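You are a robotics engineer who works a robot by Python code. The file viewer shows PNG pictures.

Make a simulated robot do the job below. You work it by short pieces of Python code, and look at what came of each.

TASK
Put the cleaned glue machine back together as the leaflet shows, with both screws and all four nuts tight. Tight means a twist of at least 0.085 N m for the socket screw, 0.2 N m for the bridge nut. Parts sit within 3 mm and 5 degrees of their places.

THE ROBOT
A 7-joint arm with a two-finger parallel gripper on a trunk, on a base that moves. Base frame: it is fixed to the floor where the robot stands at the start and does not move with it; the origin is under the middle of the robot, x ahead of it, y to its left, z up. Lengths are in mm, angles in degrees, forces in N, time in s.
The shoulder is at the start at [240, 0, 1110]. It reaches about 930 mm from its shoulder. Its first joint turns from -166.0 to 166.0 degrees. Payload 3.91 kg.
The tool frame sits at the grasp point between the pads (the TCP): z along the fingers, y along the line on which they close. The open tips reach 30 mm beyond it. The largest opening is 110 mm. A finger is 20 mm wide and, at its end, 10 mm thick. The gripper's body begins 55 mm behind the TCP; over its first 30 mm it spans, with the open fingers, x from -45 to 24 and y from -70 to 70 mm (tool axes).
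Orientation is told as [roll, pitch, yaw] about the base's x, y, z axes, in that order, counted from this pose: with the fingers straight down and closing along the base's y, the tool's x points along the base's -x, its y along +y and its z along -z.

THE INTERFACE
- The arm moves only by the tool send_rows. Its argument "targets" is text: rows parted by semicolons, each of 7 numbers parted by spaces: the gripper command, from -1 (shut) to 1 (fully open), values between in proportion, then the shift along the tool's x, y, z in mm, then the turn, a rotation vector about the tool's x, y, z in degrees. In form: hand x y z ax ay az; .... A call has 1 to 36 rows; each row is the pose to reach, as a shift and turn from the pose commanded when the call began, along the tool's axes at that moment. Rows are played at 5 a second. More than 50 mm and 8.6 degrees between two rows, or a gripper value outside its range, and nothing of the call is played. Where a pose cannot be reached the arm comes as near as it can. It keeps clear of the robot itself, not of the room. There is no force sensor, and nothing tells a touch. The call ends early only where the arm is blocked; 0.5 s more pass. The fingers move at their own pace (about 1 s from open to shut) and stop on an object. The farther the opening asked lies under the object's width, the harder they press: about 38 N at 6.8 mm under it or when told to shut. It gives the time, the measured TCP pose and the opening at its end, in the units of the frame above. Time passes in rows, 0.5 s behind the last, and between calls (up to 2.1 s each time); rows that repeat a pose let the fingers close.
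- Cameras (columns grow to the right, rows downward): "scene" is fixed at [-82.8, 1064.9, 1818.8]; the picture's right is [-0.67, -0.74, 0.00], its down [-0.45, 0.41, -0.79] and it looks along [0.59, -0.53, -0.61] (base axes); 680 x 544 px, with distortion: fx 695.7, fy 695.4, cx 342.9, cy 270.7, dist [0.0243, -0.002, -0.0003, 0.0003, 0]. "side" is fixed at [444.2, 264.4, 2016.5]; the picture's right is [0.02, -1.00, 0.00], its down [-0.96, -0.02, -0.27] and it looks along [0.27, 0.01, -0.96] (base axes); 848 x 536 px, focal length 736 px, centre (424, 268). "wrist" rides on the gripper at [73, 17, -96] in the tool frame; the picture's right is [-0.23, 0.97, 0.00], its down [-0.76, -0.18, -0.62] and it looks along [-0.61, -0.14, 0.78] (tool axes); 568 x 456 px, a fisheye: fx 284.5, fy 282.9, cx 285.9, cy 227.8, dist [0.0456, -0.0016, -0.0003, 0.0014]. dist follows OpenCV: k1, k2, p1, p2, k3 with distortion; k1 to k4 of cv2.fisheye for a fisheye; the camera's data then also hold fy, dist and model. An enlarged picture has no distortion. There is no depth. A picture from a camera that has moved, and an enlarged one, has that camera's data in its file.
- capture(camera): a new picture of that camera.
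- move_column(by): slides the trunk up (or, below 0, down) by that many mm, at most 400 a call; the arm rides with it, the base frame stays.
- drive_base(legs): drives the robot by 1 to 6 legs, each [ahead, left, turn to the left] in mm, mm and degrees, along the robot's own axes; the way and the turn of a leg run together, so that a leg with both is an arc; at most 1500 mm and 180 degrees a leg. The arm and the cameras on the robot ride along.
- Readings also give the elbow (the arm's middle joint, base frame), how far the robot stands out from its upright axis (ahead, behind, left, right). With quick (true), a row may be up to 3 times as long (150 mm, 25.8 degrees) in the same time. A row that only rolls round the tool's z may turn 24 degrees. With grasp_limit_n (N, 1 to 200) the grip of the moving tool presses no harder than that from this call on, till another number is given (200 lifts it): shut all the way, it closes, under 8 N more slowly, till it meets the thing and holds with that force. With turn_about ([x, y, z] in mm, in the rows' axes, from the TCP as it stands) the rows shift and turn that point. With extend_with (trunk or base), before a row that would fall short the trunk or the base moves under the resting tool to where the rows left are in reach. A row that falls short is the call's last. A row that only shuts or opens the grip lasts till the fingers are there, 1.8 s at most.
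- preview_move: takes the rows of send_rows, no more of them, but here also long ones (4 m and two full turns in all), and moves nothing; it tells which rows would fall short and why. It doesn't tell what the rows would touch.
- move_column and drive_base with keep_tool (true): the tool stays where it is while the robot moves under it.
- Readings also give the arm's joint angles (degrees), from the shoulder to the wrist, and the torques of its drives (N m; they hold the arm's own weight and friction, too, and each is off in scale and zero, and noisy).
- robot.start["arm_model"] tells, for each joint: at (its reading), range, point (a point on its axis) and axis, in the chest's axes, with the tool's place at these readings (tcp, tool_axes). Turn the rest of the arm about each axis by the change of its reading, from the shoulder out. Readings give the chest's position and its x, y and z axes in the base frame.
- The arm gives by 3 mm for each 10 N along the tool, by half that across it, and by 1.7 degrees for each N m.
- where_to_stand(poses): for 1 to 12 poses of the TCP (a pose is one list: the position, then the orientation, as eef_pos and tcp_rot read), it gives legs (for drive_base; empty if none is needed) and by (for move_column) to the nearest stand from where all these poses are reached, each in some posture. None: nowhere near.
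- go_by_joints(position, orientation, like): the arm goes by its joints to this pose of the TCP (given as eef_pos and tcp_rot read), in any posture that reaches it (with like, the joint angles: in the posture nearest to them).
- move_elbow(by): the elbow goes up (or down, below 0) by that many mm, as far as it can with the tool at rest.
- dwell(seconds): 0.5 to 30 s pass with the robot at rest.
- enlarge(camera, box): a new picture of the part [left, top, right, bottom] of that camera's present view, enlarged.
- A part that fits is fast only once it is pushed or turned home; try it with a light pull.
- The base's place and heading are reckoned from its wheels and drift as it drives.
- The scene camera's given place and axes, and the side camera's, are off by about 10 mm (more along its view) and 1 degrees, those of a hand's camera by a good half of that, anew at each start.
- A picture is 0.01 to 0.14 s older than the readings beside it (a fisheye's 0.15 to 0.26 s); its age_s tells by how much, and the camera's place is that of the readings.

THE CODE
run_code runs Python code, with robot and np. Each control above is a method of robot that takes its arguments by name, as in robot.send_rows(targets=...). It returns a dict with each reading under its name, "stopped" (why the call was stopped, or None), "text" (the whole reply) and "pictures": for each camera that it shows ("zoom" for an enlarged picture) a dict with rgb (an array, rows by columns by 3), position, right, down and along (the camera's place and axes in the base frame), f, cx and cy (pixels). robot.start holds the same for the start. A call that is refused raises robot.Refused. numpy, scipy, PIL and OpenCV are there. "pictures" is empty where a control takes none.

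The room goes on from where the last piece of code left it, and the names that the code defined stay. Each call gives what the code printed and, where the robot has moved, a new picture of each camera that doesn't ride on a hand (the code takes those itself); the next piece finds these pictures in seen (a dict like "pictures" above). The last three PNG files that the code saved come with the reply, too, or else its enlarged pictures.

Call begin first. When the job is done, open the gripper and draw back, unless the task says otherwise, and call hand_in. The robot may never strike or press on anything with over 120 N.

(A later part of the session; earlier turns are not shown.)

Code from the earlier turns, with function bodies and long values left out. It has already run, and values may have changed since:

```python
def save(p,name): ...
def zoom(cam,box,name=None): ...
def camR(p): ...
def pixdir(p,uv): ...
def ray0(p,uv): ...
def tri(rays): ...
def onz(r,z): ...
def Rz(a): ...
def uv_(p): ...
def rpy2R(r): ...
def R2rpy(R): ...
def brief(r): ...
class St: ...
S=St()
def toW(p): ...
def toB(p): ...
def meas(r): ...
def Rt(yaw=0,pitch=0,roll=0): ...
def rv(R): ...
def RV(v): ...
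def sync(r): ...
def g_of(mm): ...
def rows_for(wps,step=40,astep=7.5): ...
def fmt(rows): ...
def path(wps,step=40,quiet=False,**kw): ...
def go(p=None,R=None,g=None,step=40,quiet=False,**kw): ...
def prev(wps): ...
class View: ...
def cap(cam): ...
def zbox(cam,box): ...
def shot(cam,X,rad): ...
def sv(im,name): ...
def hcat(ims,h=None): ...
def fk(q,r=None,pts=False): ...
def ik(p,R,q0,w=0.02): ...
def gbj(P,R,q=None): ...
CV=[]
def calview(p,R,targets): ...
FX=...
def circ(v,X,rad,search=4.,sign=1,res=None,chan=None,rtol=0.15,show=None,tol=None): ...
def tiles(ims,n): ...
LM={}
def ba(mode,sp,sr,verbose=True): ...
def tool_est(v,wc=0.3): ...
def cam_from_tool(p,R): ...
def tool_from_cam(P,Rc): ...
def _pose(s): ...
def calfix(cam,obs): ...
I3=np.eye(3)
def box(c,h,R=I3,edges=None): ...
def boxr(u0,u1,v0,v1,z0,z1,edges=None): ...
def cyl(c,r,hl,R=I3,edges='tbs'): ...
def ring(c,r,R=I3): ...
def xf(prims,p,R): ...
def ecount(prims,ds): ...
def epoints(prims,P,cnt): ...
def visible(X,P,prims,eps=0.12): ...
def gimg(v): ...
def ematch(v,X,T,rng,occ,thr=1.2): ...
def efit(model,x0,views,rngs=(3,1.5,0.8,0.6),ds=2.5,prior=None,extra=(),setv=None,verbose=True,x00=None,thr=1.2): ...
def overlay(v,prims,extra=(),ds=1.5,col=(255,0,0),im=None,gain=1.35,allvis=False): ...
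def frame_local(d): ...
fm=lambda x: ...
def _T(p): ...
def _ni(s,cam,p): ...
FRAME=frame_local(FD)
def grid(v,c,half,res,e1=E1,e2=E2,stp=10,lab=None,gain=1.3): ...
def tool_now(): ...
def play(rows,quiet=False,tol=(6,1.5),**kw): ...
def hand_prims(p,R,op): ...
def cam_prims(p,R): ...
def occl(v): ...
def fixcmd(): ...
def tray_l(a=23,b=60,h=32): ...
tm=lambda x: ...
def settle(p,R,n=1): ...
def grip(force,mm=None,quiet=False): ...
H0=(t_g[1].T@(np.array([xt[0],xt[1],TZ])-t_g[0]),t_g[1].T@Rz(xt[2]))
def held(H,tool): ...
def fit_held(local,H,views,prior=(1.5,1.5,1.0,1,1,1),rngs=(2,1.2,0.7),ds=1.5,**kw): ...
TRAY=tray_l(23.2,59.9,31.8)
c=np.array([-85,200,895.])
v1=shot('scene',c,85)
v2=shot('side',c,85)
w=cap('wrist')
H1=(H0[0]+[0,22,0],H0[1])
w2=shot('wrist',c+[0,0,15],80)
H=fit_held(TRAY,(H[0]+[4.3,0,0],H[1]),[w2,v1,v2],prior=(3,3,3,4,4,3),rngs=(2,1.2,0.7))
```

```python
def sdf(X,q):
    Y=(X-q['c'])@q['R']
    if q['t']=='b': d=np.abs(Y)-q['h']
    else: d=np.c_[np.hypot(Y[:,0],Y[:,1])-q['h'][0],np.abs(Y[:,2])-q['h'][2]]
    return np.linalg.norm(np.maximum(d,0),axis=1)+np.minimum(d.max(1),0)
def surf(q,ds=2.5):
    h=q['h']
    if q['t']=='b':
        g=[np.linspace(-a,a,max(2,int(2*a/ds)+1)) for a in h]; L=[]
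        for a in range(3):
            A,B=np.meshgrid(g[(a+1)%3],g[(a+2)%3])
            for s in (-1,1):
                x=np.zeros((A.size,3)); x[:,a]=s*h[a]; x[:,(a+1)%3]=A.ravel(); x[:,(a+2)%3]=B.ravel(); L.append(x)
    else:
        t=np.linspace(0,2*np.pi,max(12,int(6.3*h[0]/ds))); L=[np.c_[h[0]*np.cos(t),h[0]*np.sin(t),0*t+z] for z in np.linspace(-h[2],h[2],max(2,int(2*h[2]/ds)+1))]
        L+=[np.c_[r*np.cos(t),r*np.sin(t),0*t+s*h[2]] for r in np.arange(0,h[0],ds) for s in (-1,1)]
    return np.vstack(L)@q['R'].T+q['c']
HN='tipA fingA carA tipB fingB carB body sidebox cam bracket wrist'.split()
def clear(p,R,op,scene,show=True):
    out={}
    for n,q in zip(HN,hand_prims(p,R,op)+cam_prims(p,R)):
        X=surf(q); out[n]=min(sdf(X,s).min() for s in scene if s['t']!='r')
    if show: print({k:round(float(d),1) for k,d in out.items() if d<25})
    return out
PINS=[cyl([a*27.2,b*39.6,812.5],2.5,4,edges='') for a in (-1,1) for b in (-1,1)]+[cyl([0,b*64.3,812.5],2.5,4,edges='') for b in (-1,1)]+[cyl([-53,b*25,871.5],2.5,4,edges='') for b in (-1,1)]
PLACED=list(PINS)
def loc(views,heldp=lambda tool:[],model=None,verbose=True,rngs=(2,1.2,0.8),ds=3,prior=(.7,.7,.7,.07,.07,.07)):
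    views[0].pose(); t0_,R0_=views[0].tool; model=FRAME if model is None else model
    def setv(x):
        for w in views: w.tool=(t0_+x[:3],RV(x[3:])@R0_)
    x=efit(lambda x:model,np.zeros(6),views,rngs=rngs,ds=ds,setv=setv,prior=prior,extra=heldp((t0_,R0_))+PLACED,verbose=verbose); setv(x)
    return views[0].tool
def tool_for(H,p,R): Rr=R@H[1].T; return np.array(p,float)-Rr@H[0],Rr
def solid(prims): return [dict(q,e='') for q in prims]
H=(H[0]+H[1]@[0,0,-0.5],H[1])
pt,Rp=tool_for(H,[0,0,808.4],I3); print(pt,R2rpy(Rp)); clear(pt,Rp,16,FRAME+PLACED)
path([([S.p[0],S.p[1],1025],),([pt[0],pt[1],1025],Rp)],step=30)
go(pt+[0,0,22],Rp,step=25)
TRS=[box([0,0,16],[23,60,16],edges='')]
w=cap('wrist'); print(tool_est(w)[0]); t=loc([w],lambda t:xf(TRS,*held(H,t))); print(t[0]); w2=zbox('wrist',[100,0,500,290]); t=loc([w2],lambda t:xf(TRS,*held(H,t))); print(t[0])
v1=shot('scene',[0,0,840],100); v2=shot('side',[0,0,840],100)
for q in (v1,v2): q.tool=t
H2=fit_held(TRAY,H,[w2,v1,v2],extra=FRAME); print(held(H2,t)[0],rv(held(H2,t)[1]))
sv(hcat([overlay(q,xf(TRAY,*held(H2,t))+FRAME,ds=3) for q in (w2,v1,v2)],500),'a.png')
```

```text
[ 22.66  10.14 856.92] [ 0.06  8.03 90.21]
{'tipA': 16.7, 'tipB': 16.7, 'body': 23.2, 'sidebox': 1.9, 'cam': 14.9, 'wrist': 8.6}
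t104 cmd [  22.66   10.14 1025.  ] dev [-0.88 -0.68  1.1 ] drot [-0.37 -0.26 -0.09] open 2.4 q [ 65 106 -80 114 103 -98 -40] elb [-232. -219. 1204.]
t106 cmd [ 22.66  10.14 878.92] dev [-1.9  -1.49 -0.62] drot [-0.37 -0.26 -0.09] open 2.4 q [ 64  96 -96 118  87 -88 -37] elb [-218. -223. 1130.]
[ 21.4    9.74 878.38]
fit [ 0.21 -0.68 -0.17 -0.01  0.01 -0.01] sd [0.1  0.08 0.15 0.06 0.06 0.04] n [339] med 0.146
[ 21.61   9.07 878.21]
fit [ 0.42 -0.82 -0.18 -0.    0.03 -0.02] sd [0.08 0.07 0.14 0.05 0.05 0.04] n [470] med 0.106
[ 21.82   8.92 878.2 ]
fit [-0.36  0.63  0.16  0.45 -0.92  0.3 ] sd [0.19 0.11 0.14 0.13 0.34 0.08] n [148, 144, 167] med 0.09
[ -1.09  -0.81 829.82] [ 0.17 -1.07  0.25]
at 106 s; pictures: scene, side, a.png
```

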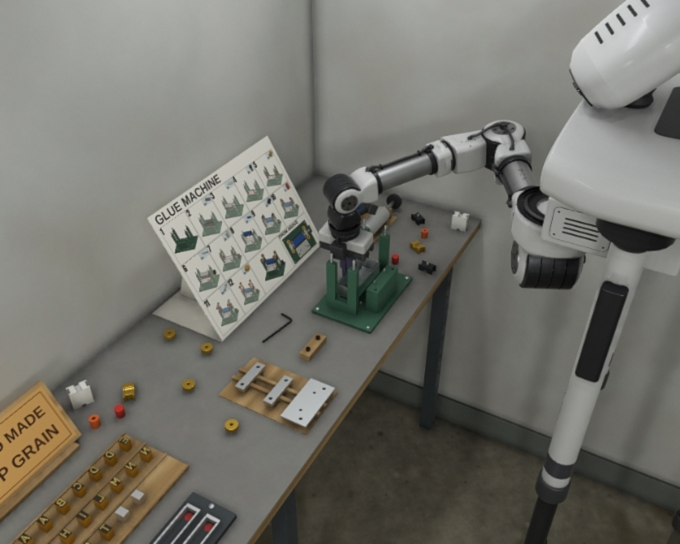

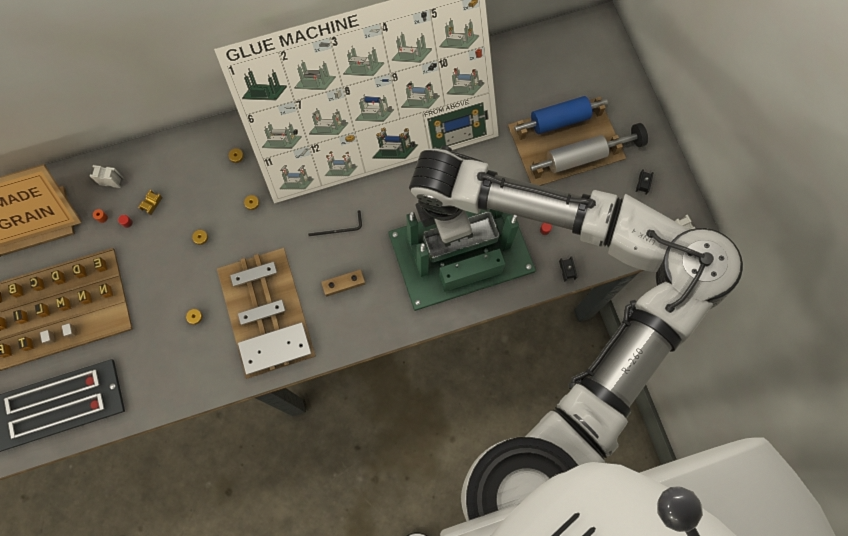

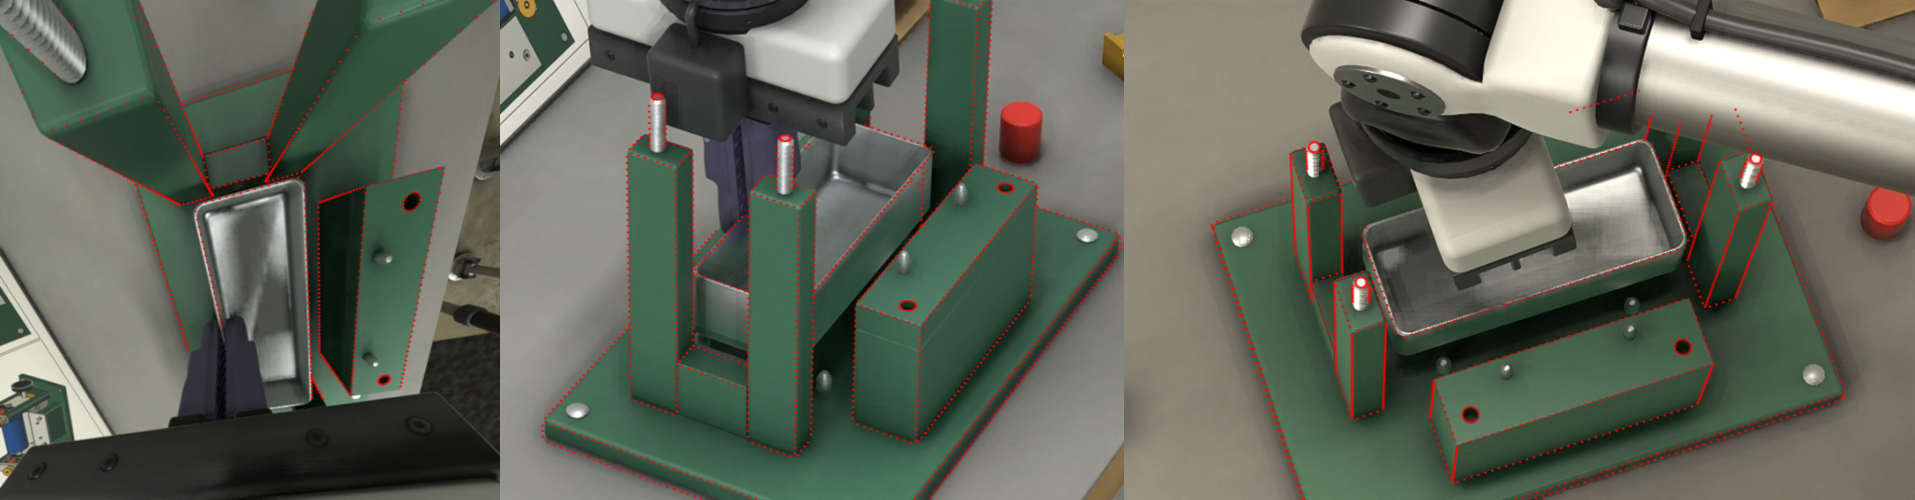

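```python
path([(S.p+[1.2,0.5,-8],RV([0.15,0.3,-0.15])@S.R,None,5)])
def check(local,H,solidp,c,rad,box=[100,0,500,290],prior=(1,1,1,1,1,1),cams=('scene','side'),ds=1.5,name='a.png',rngs=(2,1.2,0.7),model=None):
    w=zbox('wrist',box); t=loc([w],lambda t:xf(solidp,*held(H,t)),model=model); vs=[w]+[shot(cn,c,rad) for cn in cams]
    for q in vs: q.tool=t
    H2=fit_held(local,H,vs,extra=FRAME+PLACED,prior=prior,ds=ds,rngs=rngs); p,R=held(H2,t); print('tool',t[0],'dev',t[0]-S.p,'part',p,rv(R))
    if name: sv(hcat([overlay(q,xf(local,p,R),extra=FRAME+PLACED,ds=ds) for q in vs],500),name)
    return H2,t,vs
H2,t,vs=check(TRAY,H,TRS,[0,0,835],100,name=None)
path([(S.p+[0,0,-13],None,None,3)])
H2,t,vs=check(TRAY,H,TRS,[0,0,825],100)
```

```text
t107 cmd [ 23.86  10.64 870.92] dev [ 0.17 -1.11 -0.02] drot [ 0.08 -0.26  0.02] open 2.4 q [ 64  95 -97 117  87 -88 -37] elb [-220. -226. 1127.]
fit [-0.21 -0.56  1.45 -0.05  0.03 -0.03] sd [0.08 0.07 0.13 0.05 0.05 0.04] n [456] med 0.102
fit [-0.82  0.65  0.29 -0.31  0.12  0.34] sd [0.19 0.13 0.14 0.17 0.35 0.08] n [149, 122, 170] med 0.122
tool [ 23.88   9.43 872.57] dev [ 0.02 -1.22  1.65] part [  0.37   0.16 824.31] [-0.1   0.14  0.25]
t108 cmd [ 23.86  10.64 857.92] dev [-1.5  -0.74  1.18] drot [ 0.08 -0.26  0.02] open 2.4 q [ 64  94 -98 117  85 -87 -37] elb [-220. -224. 1120.]
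fit [ 0.82 -0.24  2.27 -0.06 -0.   -0.04] sd [0.08 0.07 0.13 0.05 0.05 0.05] n [416] med 0.115
fit [ 0.05  0.04  0.37 -0.54 -1.77  0.43] sd [0.21 0.12 0.16 0.17 0.39 0.08] n [149, 129, 150] med 0.146
tool [ 23.43  10.16 860.81] dev [-0.44 -0.48  2.89] part [  0.7    0.23 812.68] [-0.39 -1.65  0.33]
at 108 s; pictures: scene, side, a.png
```

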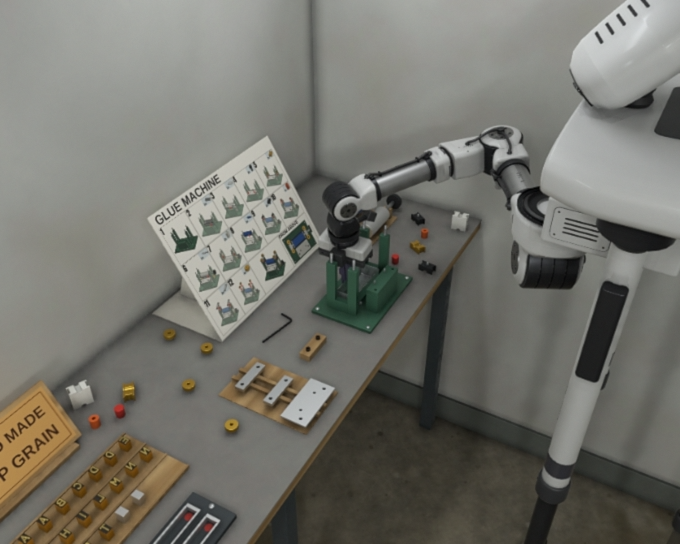

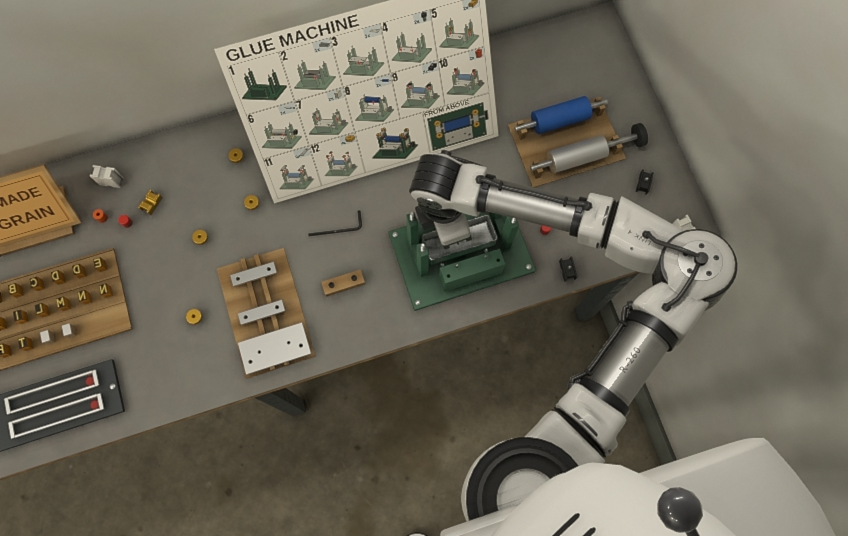

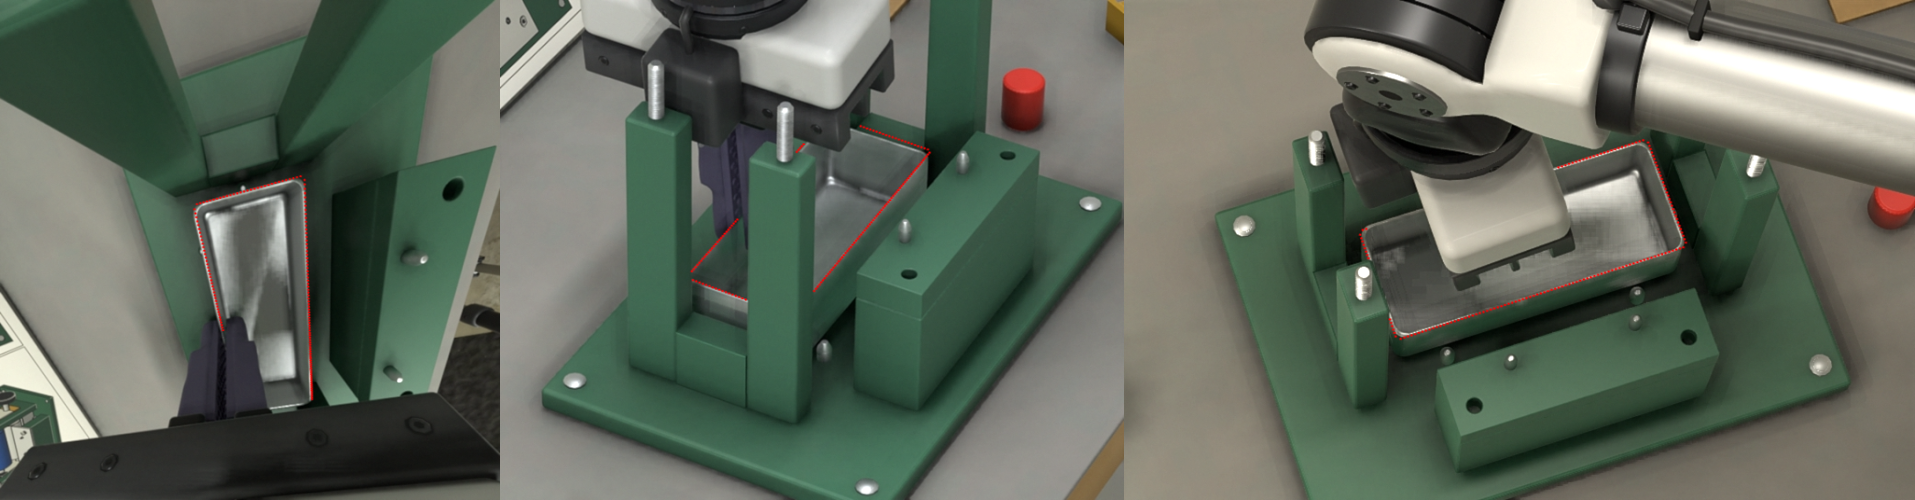

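```python
def rest(s=1.0):
    S.last=robot.dwell(seconds=s); return S.last
rest(1.0); print(meas(S.last)[0]-S.p)
H2,t,vs=check(TRAY,H,TRS,[0,0,825],100,name=None)
rest(1.0); print(meas(S.last)[0]-S.p)
H2,t,vs=check(TRAY,H,TRS,[0,0,825],100,name=None)
```

```text
[-1.41 -0.77  0.78]
fit [ 0.86 -0.66  0.7  -0.04 -0.02 -0.05] sd [0.08 0.07 0.13 0.05 0.05 0.04] n [406] med 0.097
fit [-0.26  0.46  0.1   0.49 -1.14  0.27] sd [0.21 0.11 0.15 0.12 0.37 0.08] n [148, 137, 152] med 0.094
tool [ 23.48   9.71 858.97] dev [-0.38 -0.94  1.05] part [  0.43   0.23 810.56] [ 0.67 -1.03  0.14]
[-1.41 -0.77  0.78]
fit [ 0.85 -0.67  0.41 -0.05 -0.03 -0.05] sd [0.08 0.07 0.13 0.05 0.05 0.04] n [406] med 0.095
fit [-0.25  0.44  0.25  0.48 -1.13  0.26] sd [0.21 0.11 0.14 0.12 0.37 0.08] n [148, 137, 152] med 0.09
tool [ 23.47   9.7  858.64] dev [-0.39 -0.95  0.71] part [  0.44   0.2  810.38] [ 0.66 -1.02  0.14]
at 110 s; pictures: scene, side, 193_zoom.png, 194_zoom.png, 195_zoom.png
```

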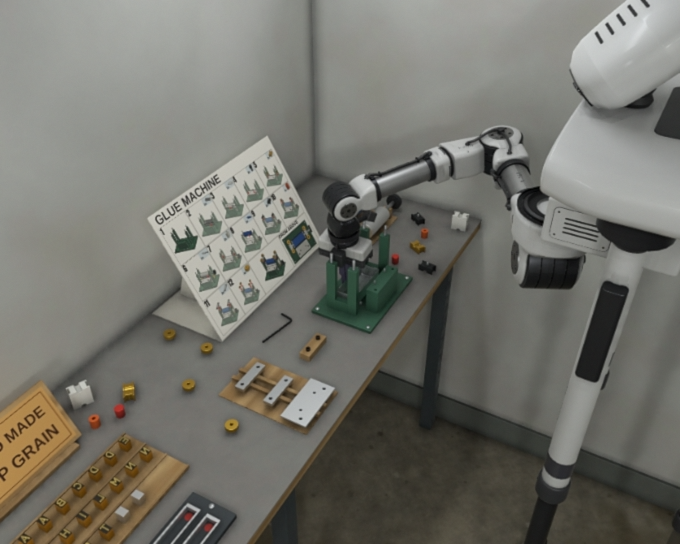

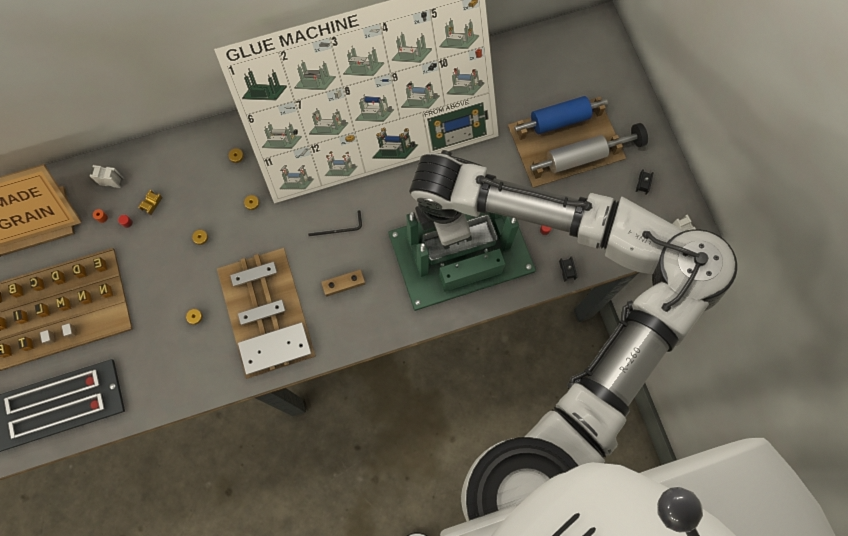

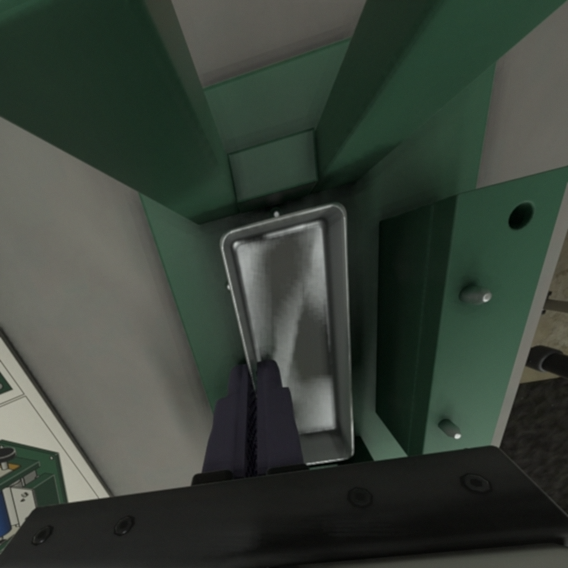

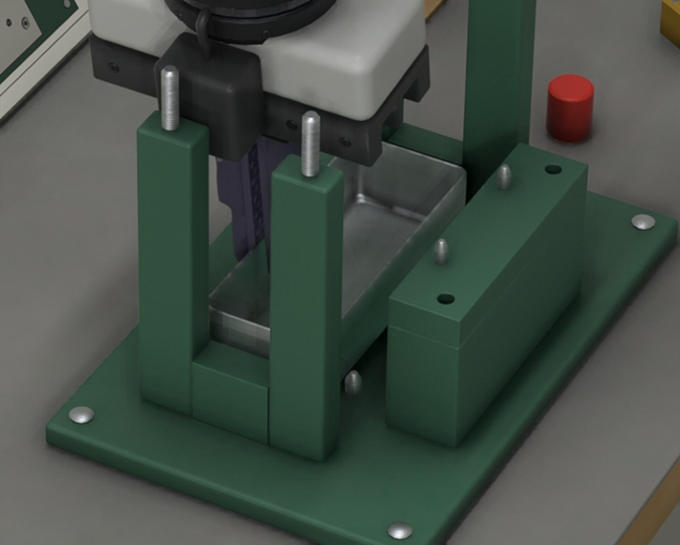

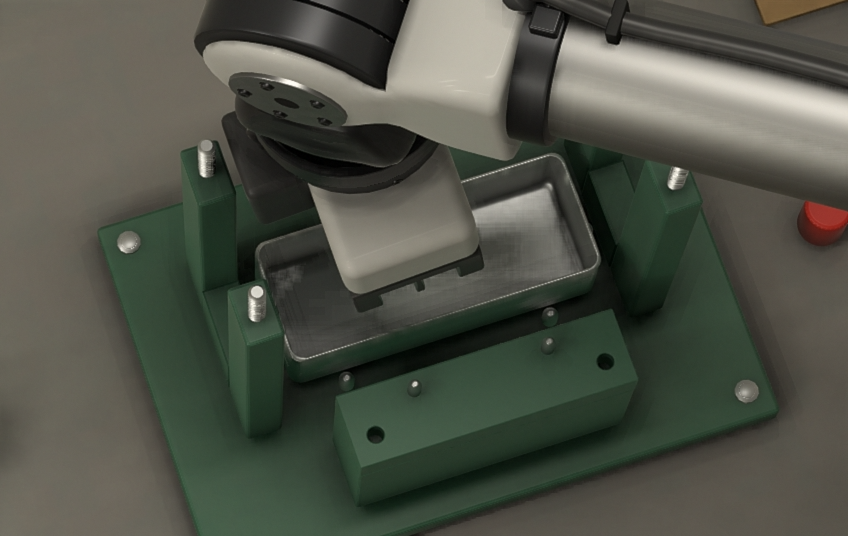

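```python
path([(S.p+[0,0,-1.8],None,None,2)]); rest(1)
path([(None,None,g_of(14)),(None,)]); rest(0.7)
path([(S.p+[0,-3,30],None,None,10),(S.p+[0,-3,150],)])
PLACED+=solid([box([0,0,808.4+16],[23,60,16])])
go([-70,350,1000],Rt(60)); rest(1)
vs=[shot('side',[0,0,830],100),shot('scene',[0,0,830],100)]
tm=lambda x:xf(TRAY,x[:3],RV(x[3:]))
x=efit(tm,[0,0,808.4,0,0,0],vs,rngs=(2,1,0.7),extra=FRAME,ds=1.5)
sv(hcat([overlay(q,tm(x),extra=FRAME) for q in vs],500),'a.png')
```

```text
t111 cmd [ 23.86  10.64 856.12] dev [-0.53 -1.29  1.88] drot [ 0.08 -0.26  0.02] open 2.4 q [ 64  94 -98 117  85 -87 -37] elb [-217. -225. 1119.]
t112 cmd [ 23.86  10.64 856.12] dev [-0.53 -1.29  1.98] drot [ 0.08 -0.26  0.02] open 13.6 q [ 64  94 -98 117  85 -87 -37] elb [-217. -225. 1119.]
t115 cmd [  23.86    7.64 1006.12] dev [-0.72  1.14  0.28] drot [ 0.08 -0.26  0.02] open 13.6 q [ 65 104 -82 115 102 -97 -40] elb [-234. -218. 1196.]
t118 cmd [ -70.  350. 1000.] dev [-0.09  1.82 -0.2 ] drot [-0.29 -0.3  -0.11] open 13.6 q [ 21 108 -85 115 109 -87  34] elb [ -81.   -9. 1214.]
fit [ -0.1    0.21 808.25   0.61  -0.35   0.23] sd [0.21 0.2  0.2  0.13 0.31 0.11] n [152, 139] med 0.042
at 118 s; pictures: scene, side, a.png
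```

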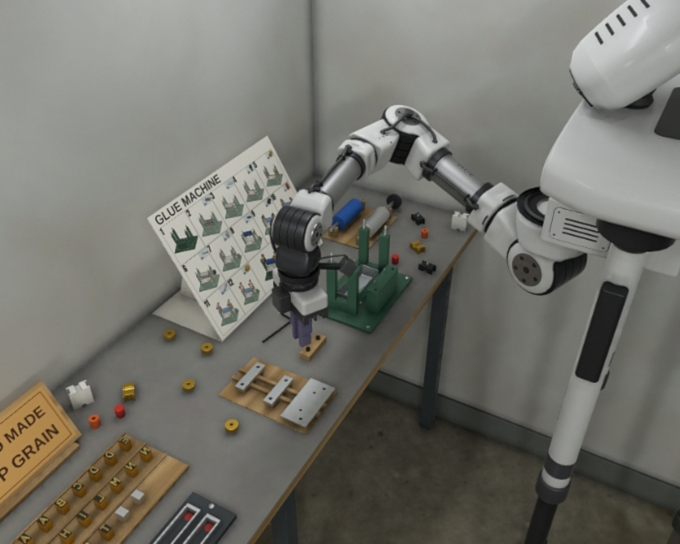

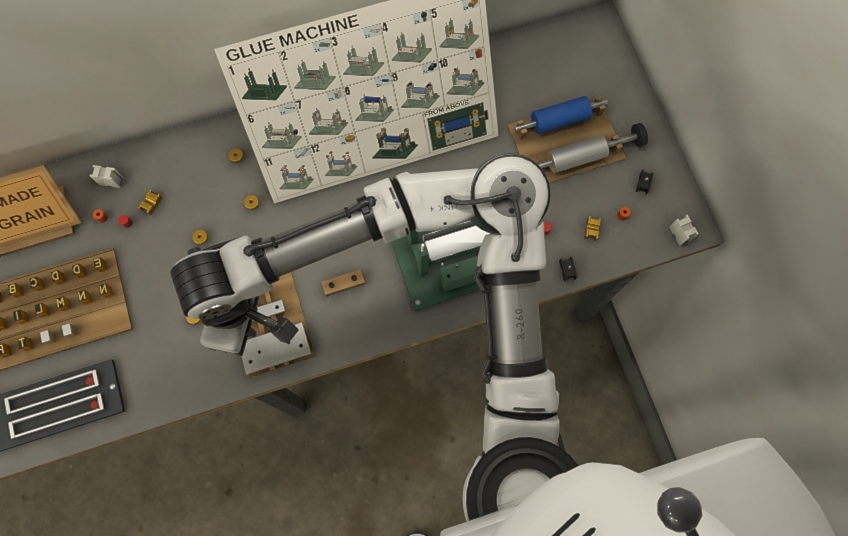

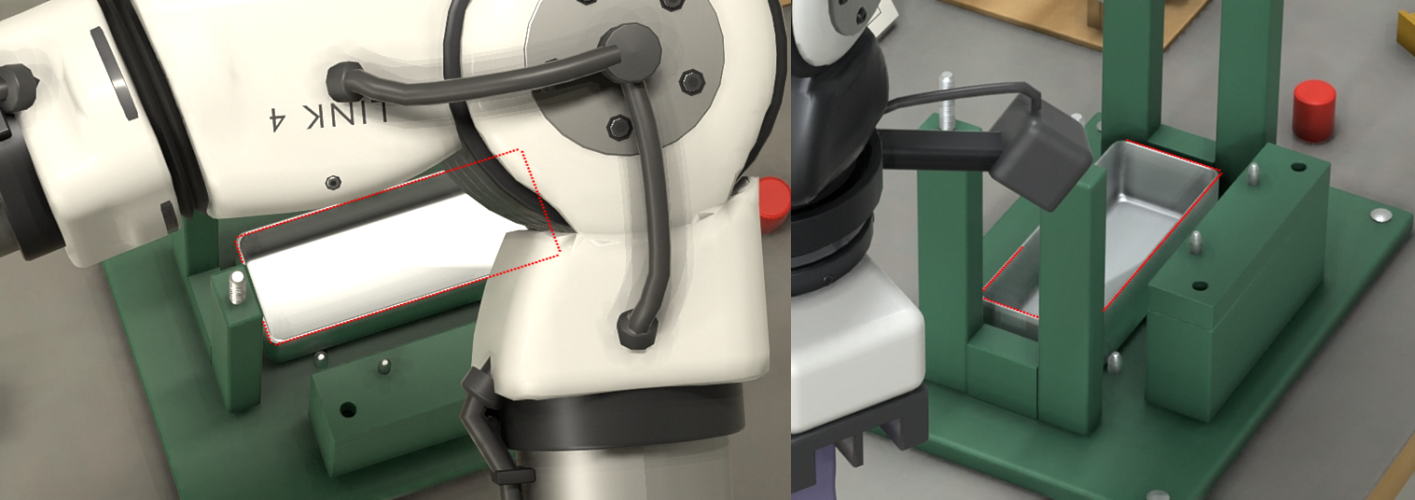

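```python
PV=[CV[k]['z'][0] for k in range(7)]
def plate_l(u0,u1,hv,th): return [boxr(u0,u1,-hv,hv,-th,0)]+[ring([0,s*43,0],3.5) for s in (-1,1)]+[ring([11,s*25,0],3.0) for s in (-1,1)]
pm_=lambda x:xf(plate_l(*x[4:8]),x[:3],Rz(x[3]))
ims=[grid(CV[5]['z'][0],[-25,350,816.7],(75,105),0.3),grid(FX['scene'][0],[-25,350,816.7],(75,105),0.3)]
sv(hcat(ims),'a.png')
```

```text
at 118 s; pictures: a.png
```

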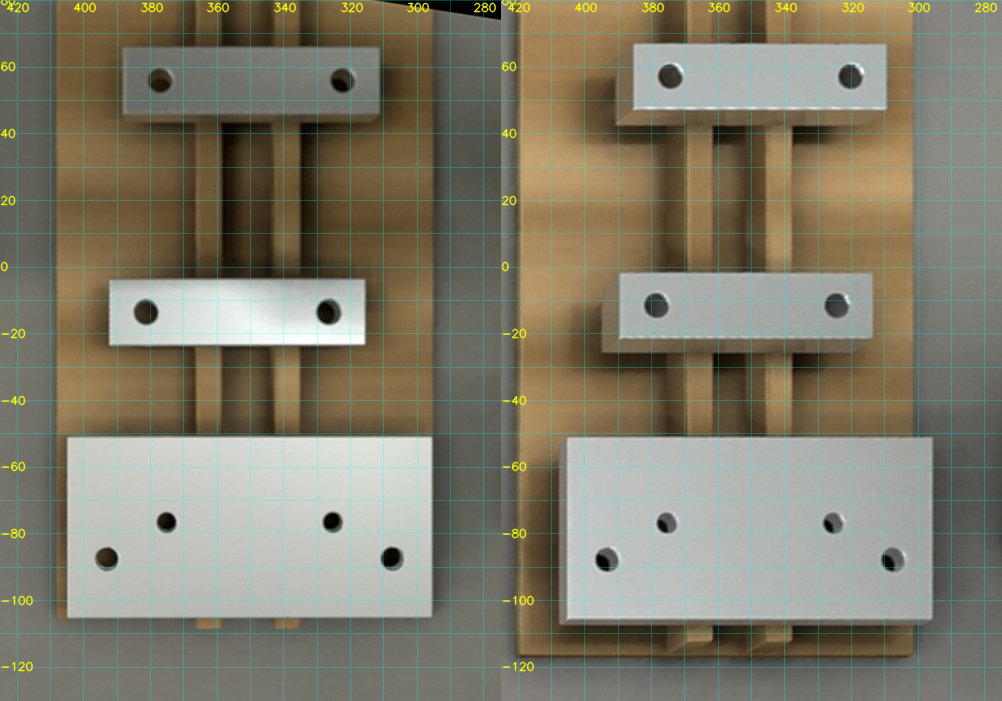

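```python
xp=efit(pm_,[-87.65,350.2,816.7,0,-17.6,36.7,55,3],PV,rngs=(1.5,1,0.6))
PLATE=plate_l(*xp[4:8]); PLS=solid(PLATE[:1])
pg=np.array([xp[0]+(xp[4]+xp[5])/2,xp[1]-30,837.]); Rg=Rt(90+xp[3])
path([(pg+[0,0,100],Rg,g_of(66)),(pg+[0,0,25],)]); rest(1.2)
RACK=xf(PLATE,xp[:3],Rz(xp[3]))+[ring(LM[n],3.6) for n in ('B1','B2','B3','B4')]
w=cap('wrist'); t=loc([w],model=RACK+FRAME,ds=2); print(t[0]-S.p)
e=(pg-t[0])*[1,1,0]
path([(S.p+e+[0,0,pg[2]-t[0][2]],None,None,8)]); rest(1.2)
w=zbox('wrist',[100,0,500,290]); t=loc([w],model=RACK,ds=1.5); print(t[0],pg)
sv(hcat([overlay(w,RACK),shot('scene',pg-[0,0,20],70)]),'a.png')
```

```text
fit [-87.38 350.13 816.29   0.07 -18.05  36.69  54.96   1.28] sd [0.08 0.04 0.11 0.04 0.09 0.09 0.05 0.56] n [266, 241, 242, 265, 264, 243, 223] med 0.131
t120 cmd [-78.06 320.13 862.  ] dev [-1.23 -0.68  1.4 ] drot [-0.   -0.1  -0.18] open 66.0 q [ 25  96 -98 123  90 -80   8] elb [ -66.  -33. 1129.]
fit [-0.26  0.5   0.47  0.03  0.    0.06] sd [0.09 0.14 0.2  0.07 0.06 0.05] n [363] med 0.163
[-1.52 -0.28  1.43]
t123 cmd [-76.54 320.4  835.57] dev [-0.31 -0.95 -0.67] drot [-0.1   0.   -0.28] open 66.0 q [  24   94 -102  122   88  -78    8] elb [ -64.  -34. 1117.]
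fit [ 0.59 -0.19 -0.1  -0.   -0.02  0.03] sd [0.07 0.13 0.2  0.07 0.06 0.06] n [261] med 0.169
[-76.27 319.73 835.87] [-78.06 320.13 837.  ]
at 124 s; pictures: scene, side, a.png
```

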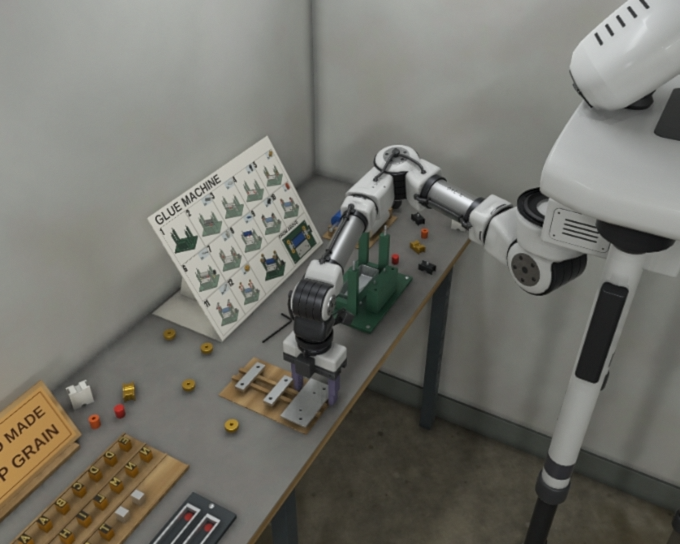

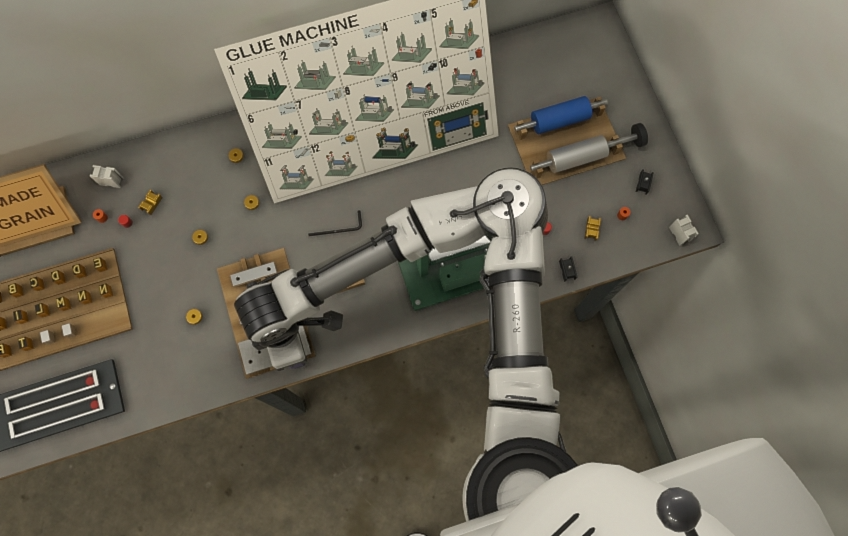

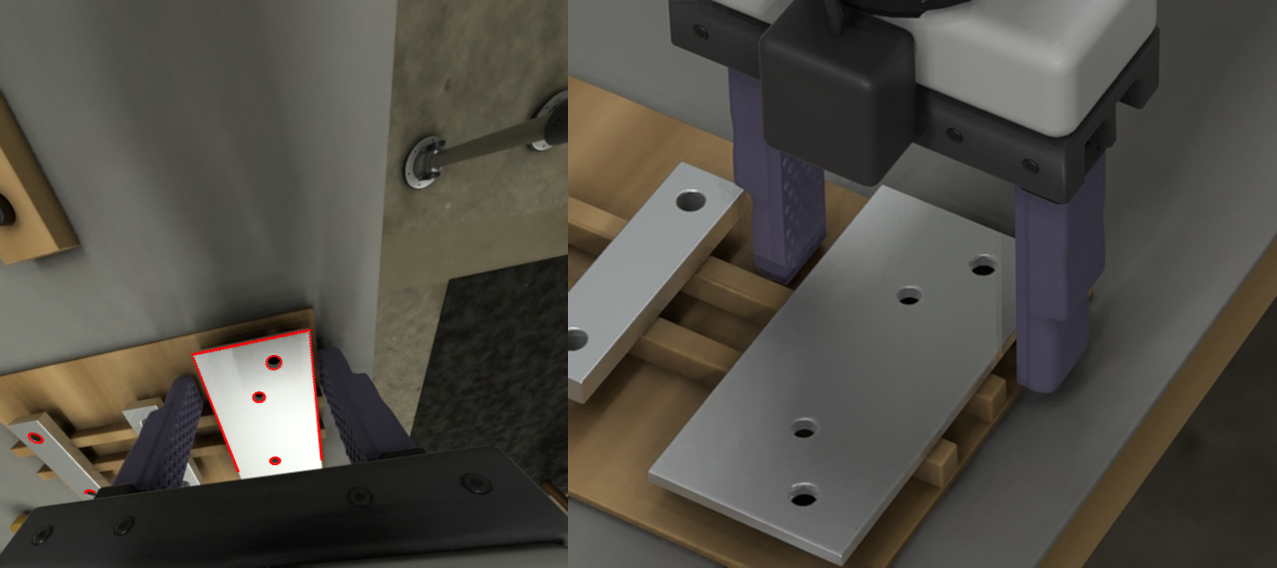

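```python
go(S.p+[-1.7,0,0.5]); rest(1)
grip(30,56); grip(30,46); rest(0.7)
w=zbox('wrist',[100,0,500,290]); t=loc([w],model=RACK[5:]+FRAME,ds=1.5); print(t[0])
PLATE=plate_l(-17.8,36.7,55,3); PLS=solid(PLATE[:1])
H0=(t[1].T@(np.array([xp[0],xp[1],816.5])-t[0]),t[1].T@Rz(xp[3]))
path([(S.p+[0,0,10],None,None,4),(S.p+[0,0,60],)]); rest(1)
w=zbox('wrist',[200,130,400,290]); w.pose(); c=w.tool[0]+[0,30,-20]; vs=[w,shot('scene',c,75),shot('side',c,75)]
for q in vs: q.tool=w.tool
H=fit_held(PLATE,H0,vs[:1],prior=(1,1,1,2,1,1),rngs=(2,1,0.6),ds=1); print(H0[0],H[0],rv(held(H,w.tool)[1]))
H_=fit_held(PLATE,H,vs[1:],prior=(1,1,1,2,1,1),rngs=(2,1,0.6),ds=1); print(H_[0],rv(held(H_,w.tool)[1]))
sv(hcat([overlay(q,xf(PLATE,*held(H,w.tool))) for q in vs],500),'a.png')
```

```text
t124 cmd [-78.24 320.4  836.07] dev [-1.18 -1.02  0.93] drot [-0.   -0.1  -0.28] open 66.0 q [  24   95 -102  122   88  -78    8] elb [ -63.  -33. 1117.]
t127 cmd [-78.24 320.4  836.07] dev [-1.27 -0.99  0.83] drot [-0.   -0.1  -0.28] open 60.8 q [  24   95 -102  122   88  -78    8] elb [ -66.  -35. 1122.]
t128 cmd [-78.24 320.4  836.07] dev [-1.27 -0.99  0.83] drot [-0.   -0.1  -0.18] open 54.6 q [  24   95 -102  122   88  -78    8] elb [ -66.  -34. 1119.]
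fit [ 0.34  0.05  0.29 -0.   -0.01  0.  ] sd [0.45 0.38 0.41 0.07 0.07 0.07] n [38] med 0.46
[-78.39 319.93 836.89]
t130 cmd [-78.24 320.4  896.07] dev [ 0.22 -0.97  1.63] drot [ 0.    0.   -0.28] open 54.6 q [ 25  98 -94 123  94 -82   7] elb [ -74.  -40. 1149.]
fit [-0.51  0.42 -0.42 -0.08  0.07 -0.3 ] sd [0.07 0.18 0.3  0.32 0.57 0.11] n [296] med 0.078
[-30.2    9.06  20.37] [-30.62   9.57  20.79] [-0.13  0.06 -0.31]
fit [-0.52 -0.1   0.26  0.2  -0.47  0.02] sd [0.07 0.05 0.11 0.1  0.2  0.09] n [462, 277] med 0.112
[-30.52  10.09  20.52] [ 0.07 -0.41 -0.29]
at 131 s; pictures: scene, side, a.png
```

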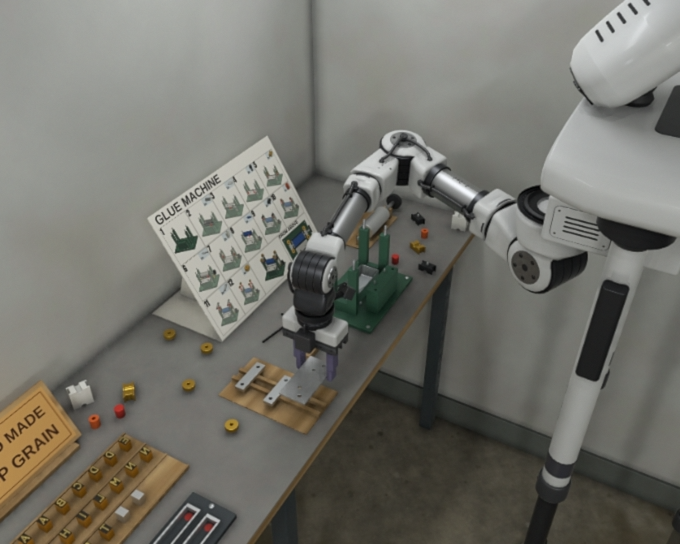

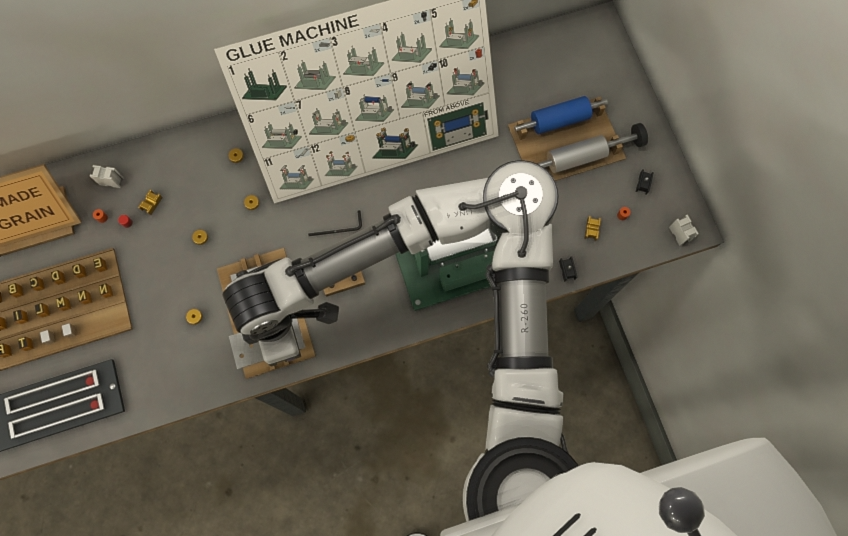

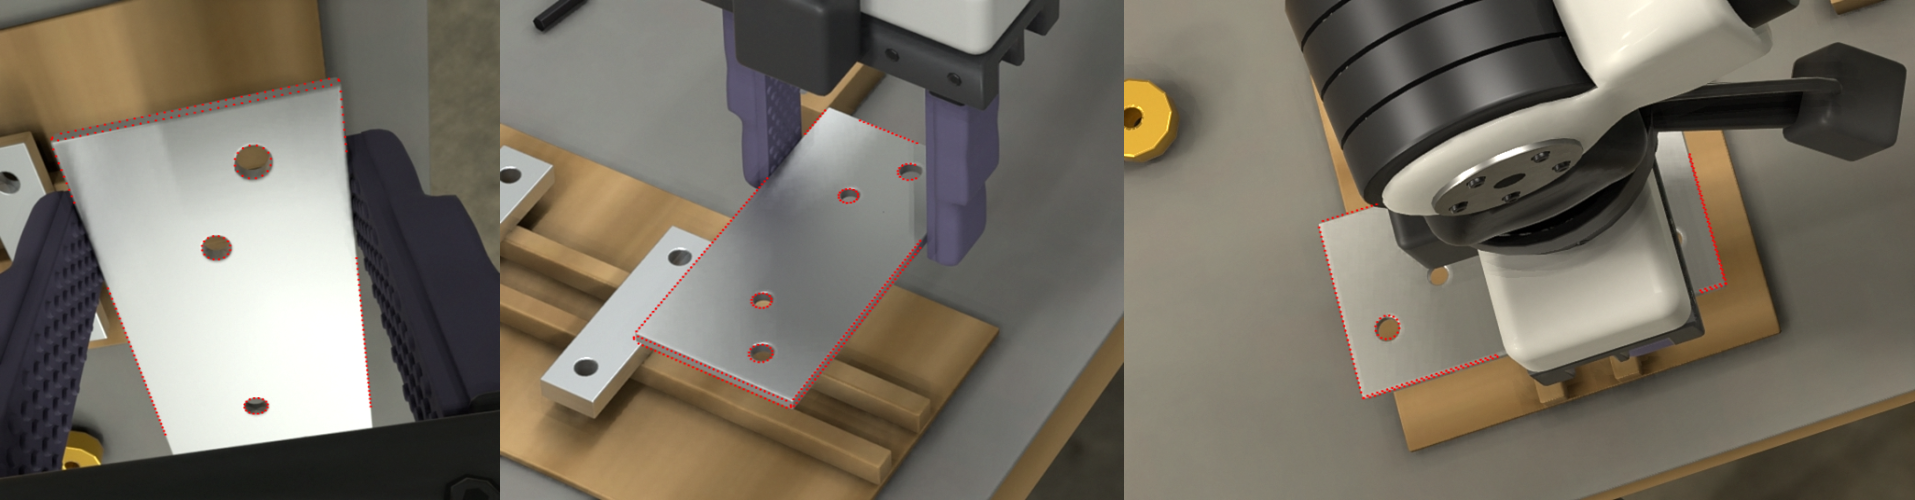

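```python
def servo(H,solidp,p,R,tol=0.25,rtol=0.25,n=4,box=[100,0,500,290],model=None,gain=0.9,zt=0.5,rmask=(1,1,1)):
    for i in range(n):
        rest(1.3); w=zbox('wrist',box); t=loc([w],lambda t:xf(solidp,*held(H,t)),verbose=False,model=model)
        ph,Rh=held(H,t); e=np.array(p,float)-ph; er=rv(R@Rh.T)*rmask; print(' servo err',e,er)
        if (np.abs(e[:2]).max()<tol and abs(e[2])<zt and np.abs(er).max()<rtol) or i==n-1: break
        dR=RV(er*gain); go(S.p+e*gain+(dR-I3)@(t[0]-ph),dR@S.R,quiet=True)
    return t,w
pt,Rp=tool_for(H,[-64,0.1,870.4],I3); clear(pt,Rp,62,FRAME+PLACED)
path([([S.p[0],S.p[1],1010],),([pt[0],pt[1],1010],Rp),(pt+[0,0,12],None,None,25)])
t,w=servo(H,PLS,[-64,0.1,881.5],I3)
H2,t,vs=check(PLATE,H,PLS,[-55,0,875],75,ds=1)
```

```text
{'tipA': 20.4, 'tipB': 10.9, 'body': 17.1}
t135 cmd [-54.4  -30.51 903.18] dev [-1.02  1.96  0.42] drot [-0.18  0.11 -0.31] open 54.6 q [ 82  90 -88 130  91 -91 -43] elb [-328. -268. 1100.]
 servo err [ 0.21 -1.57 -1.29] [ 0.13 -0.01  0.22]
 servo err [-0.44  0.31 -0.1 ] [ 0.16 -0.01 -0.3 ]
 servo err [ 0.13  0.82 -0.32] [-0.54  0.15  0.2 ]
 servo err [ 0.04 -0.4   0.5 ] [ 0.23  0.03 -0.28]
fit [ 0.27 -0.06 -0.38 -0.01 -0.01 -0.  ] sd [0.12 0.08 0.19 0.05 0.05 0.05] n [432] med 0.174
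fit [-0.06 -0.1  -0.26  0.04 -0.18  0.02] sd [0.04 0.05 0.07 0.07 0.16 0.07] n [294, 463, 354] med 0.159
tool [-54.31 -29.96 901.92] dev [0.07 0.85 0.18] part [-64.1    0.41 880.75] [-0.18 -0.21  0.3 ]
at 142 s; pictures: scene, side, a.png
```

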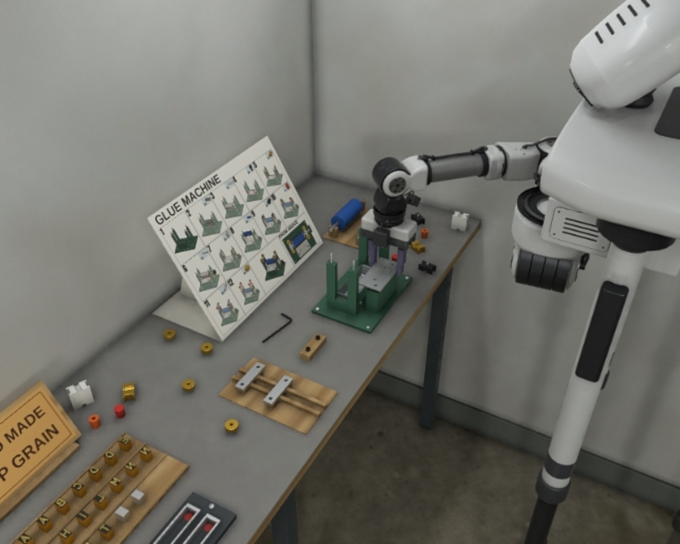

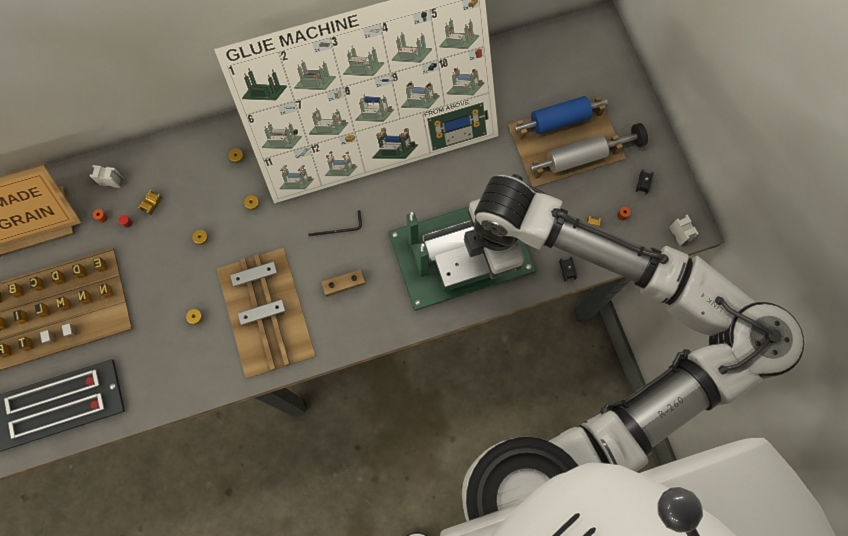

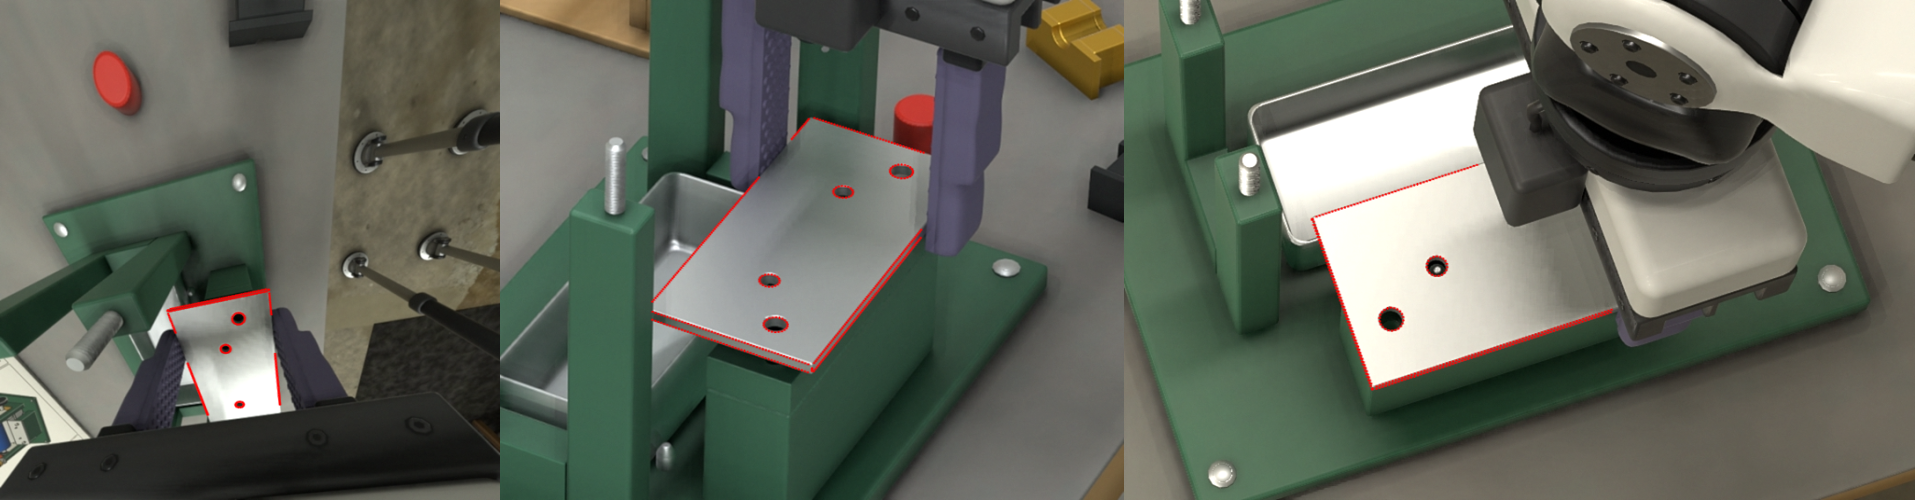

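```python
go(S.p+[0,-0.1,-5],step=1.5); rest(1.3)
H2,t,vs=check(PLATE,H,PLS,[-55,0,875],75,ds=1,name=None)
ph,Rh=held(H2,t)
if ph[2]<877 and np.abs(rv(Rh)).max()<1.2:
    go(S.p+[0,0,870.3-ph[2]],step=1.5); rest(1.3)
    H2,t,vs=check(PLATE,H,PLS,[-55,0,875],75,ds=1)
```

```text
t143 cmd [-54.38 -30.92 896.73] dev [-0.26  0.93  0.37] drot [-0.05 -0.11  0.19] open 54.6 q [ 82  90 -89 130  90 -91 -43] elb [-327. -269. 1094.]
fit [ 0.4   0.12  0.11 -0.01 -0.03  0.01] sd [0.12 0.08 0.19 0.05 0.05 0.05] n [412] med 0.177
fit [-0.09 -0.1  -0.12  0.06 -0.16  0.04] sd [0.04 0.05 0.07 0.07 0.16 0.07] n [291, 466, 354] med 0.147
tool [-54.54 -30.13 897.64] dev [-0.16  0.79  0.9 ] part [-64.38   0.24 876.6 ] [-0.2  -0.18  0.32]
t145 cmd [-54.38 -30.92 890.43] dev [0.08 0.07 1.37] drot [ 0.15 -0.11  0.19] open 54.6 q [ 82  89 -90 130  89 -90 -44] elb [-326. -269. 1094.]
fit [ 0.25 -0.3   0.28 -0.02 -0.02  0.01] sd [0.12 0.08 0.18 0.05 0.06 0.05] n [401] med 0.185
fit [-0.14 -0.22  0.09  0.14 -0.21  0.1 ] sd [0.04 0.05 0.07 0.07 0.17 0.07] n [287, 450, 348] med 0.143
tool [-54.53 -30.8  892.13] dev [-0.15  0.11  1.7 ] part [-64.4   -0.51 871.35] [-0.04 -0.18  0.32]
at 147 s; pictures: scene, side, a.png
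```

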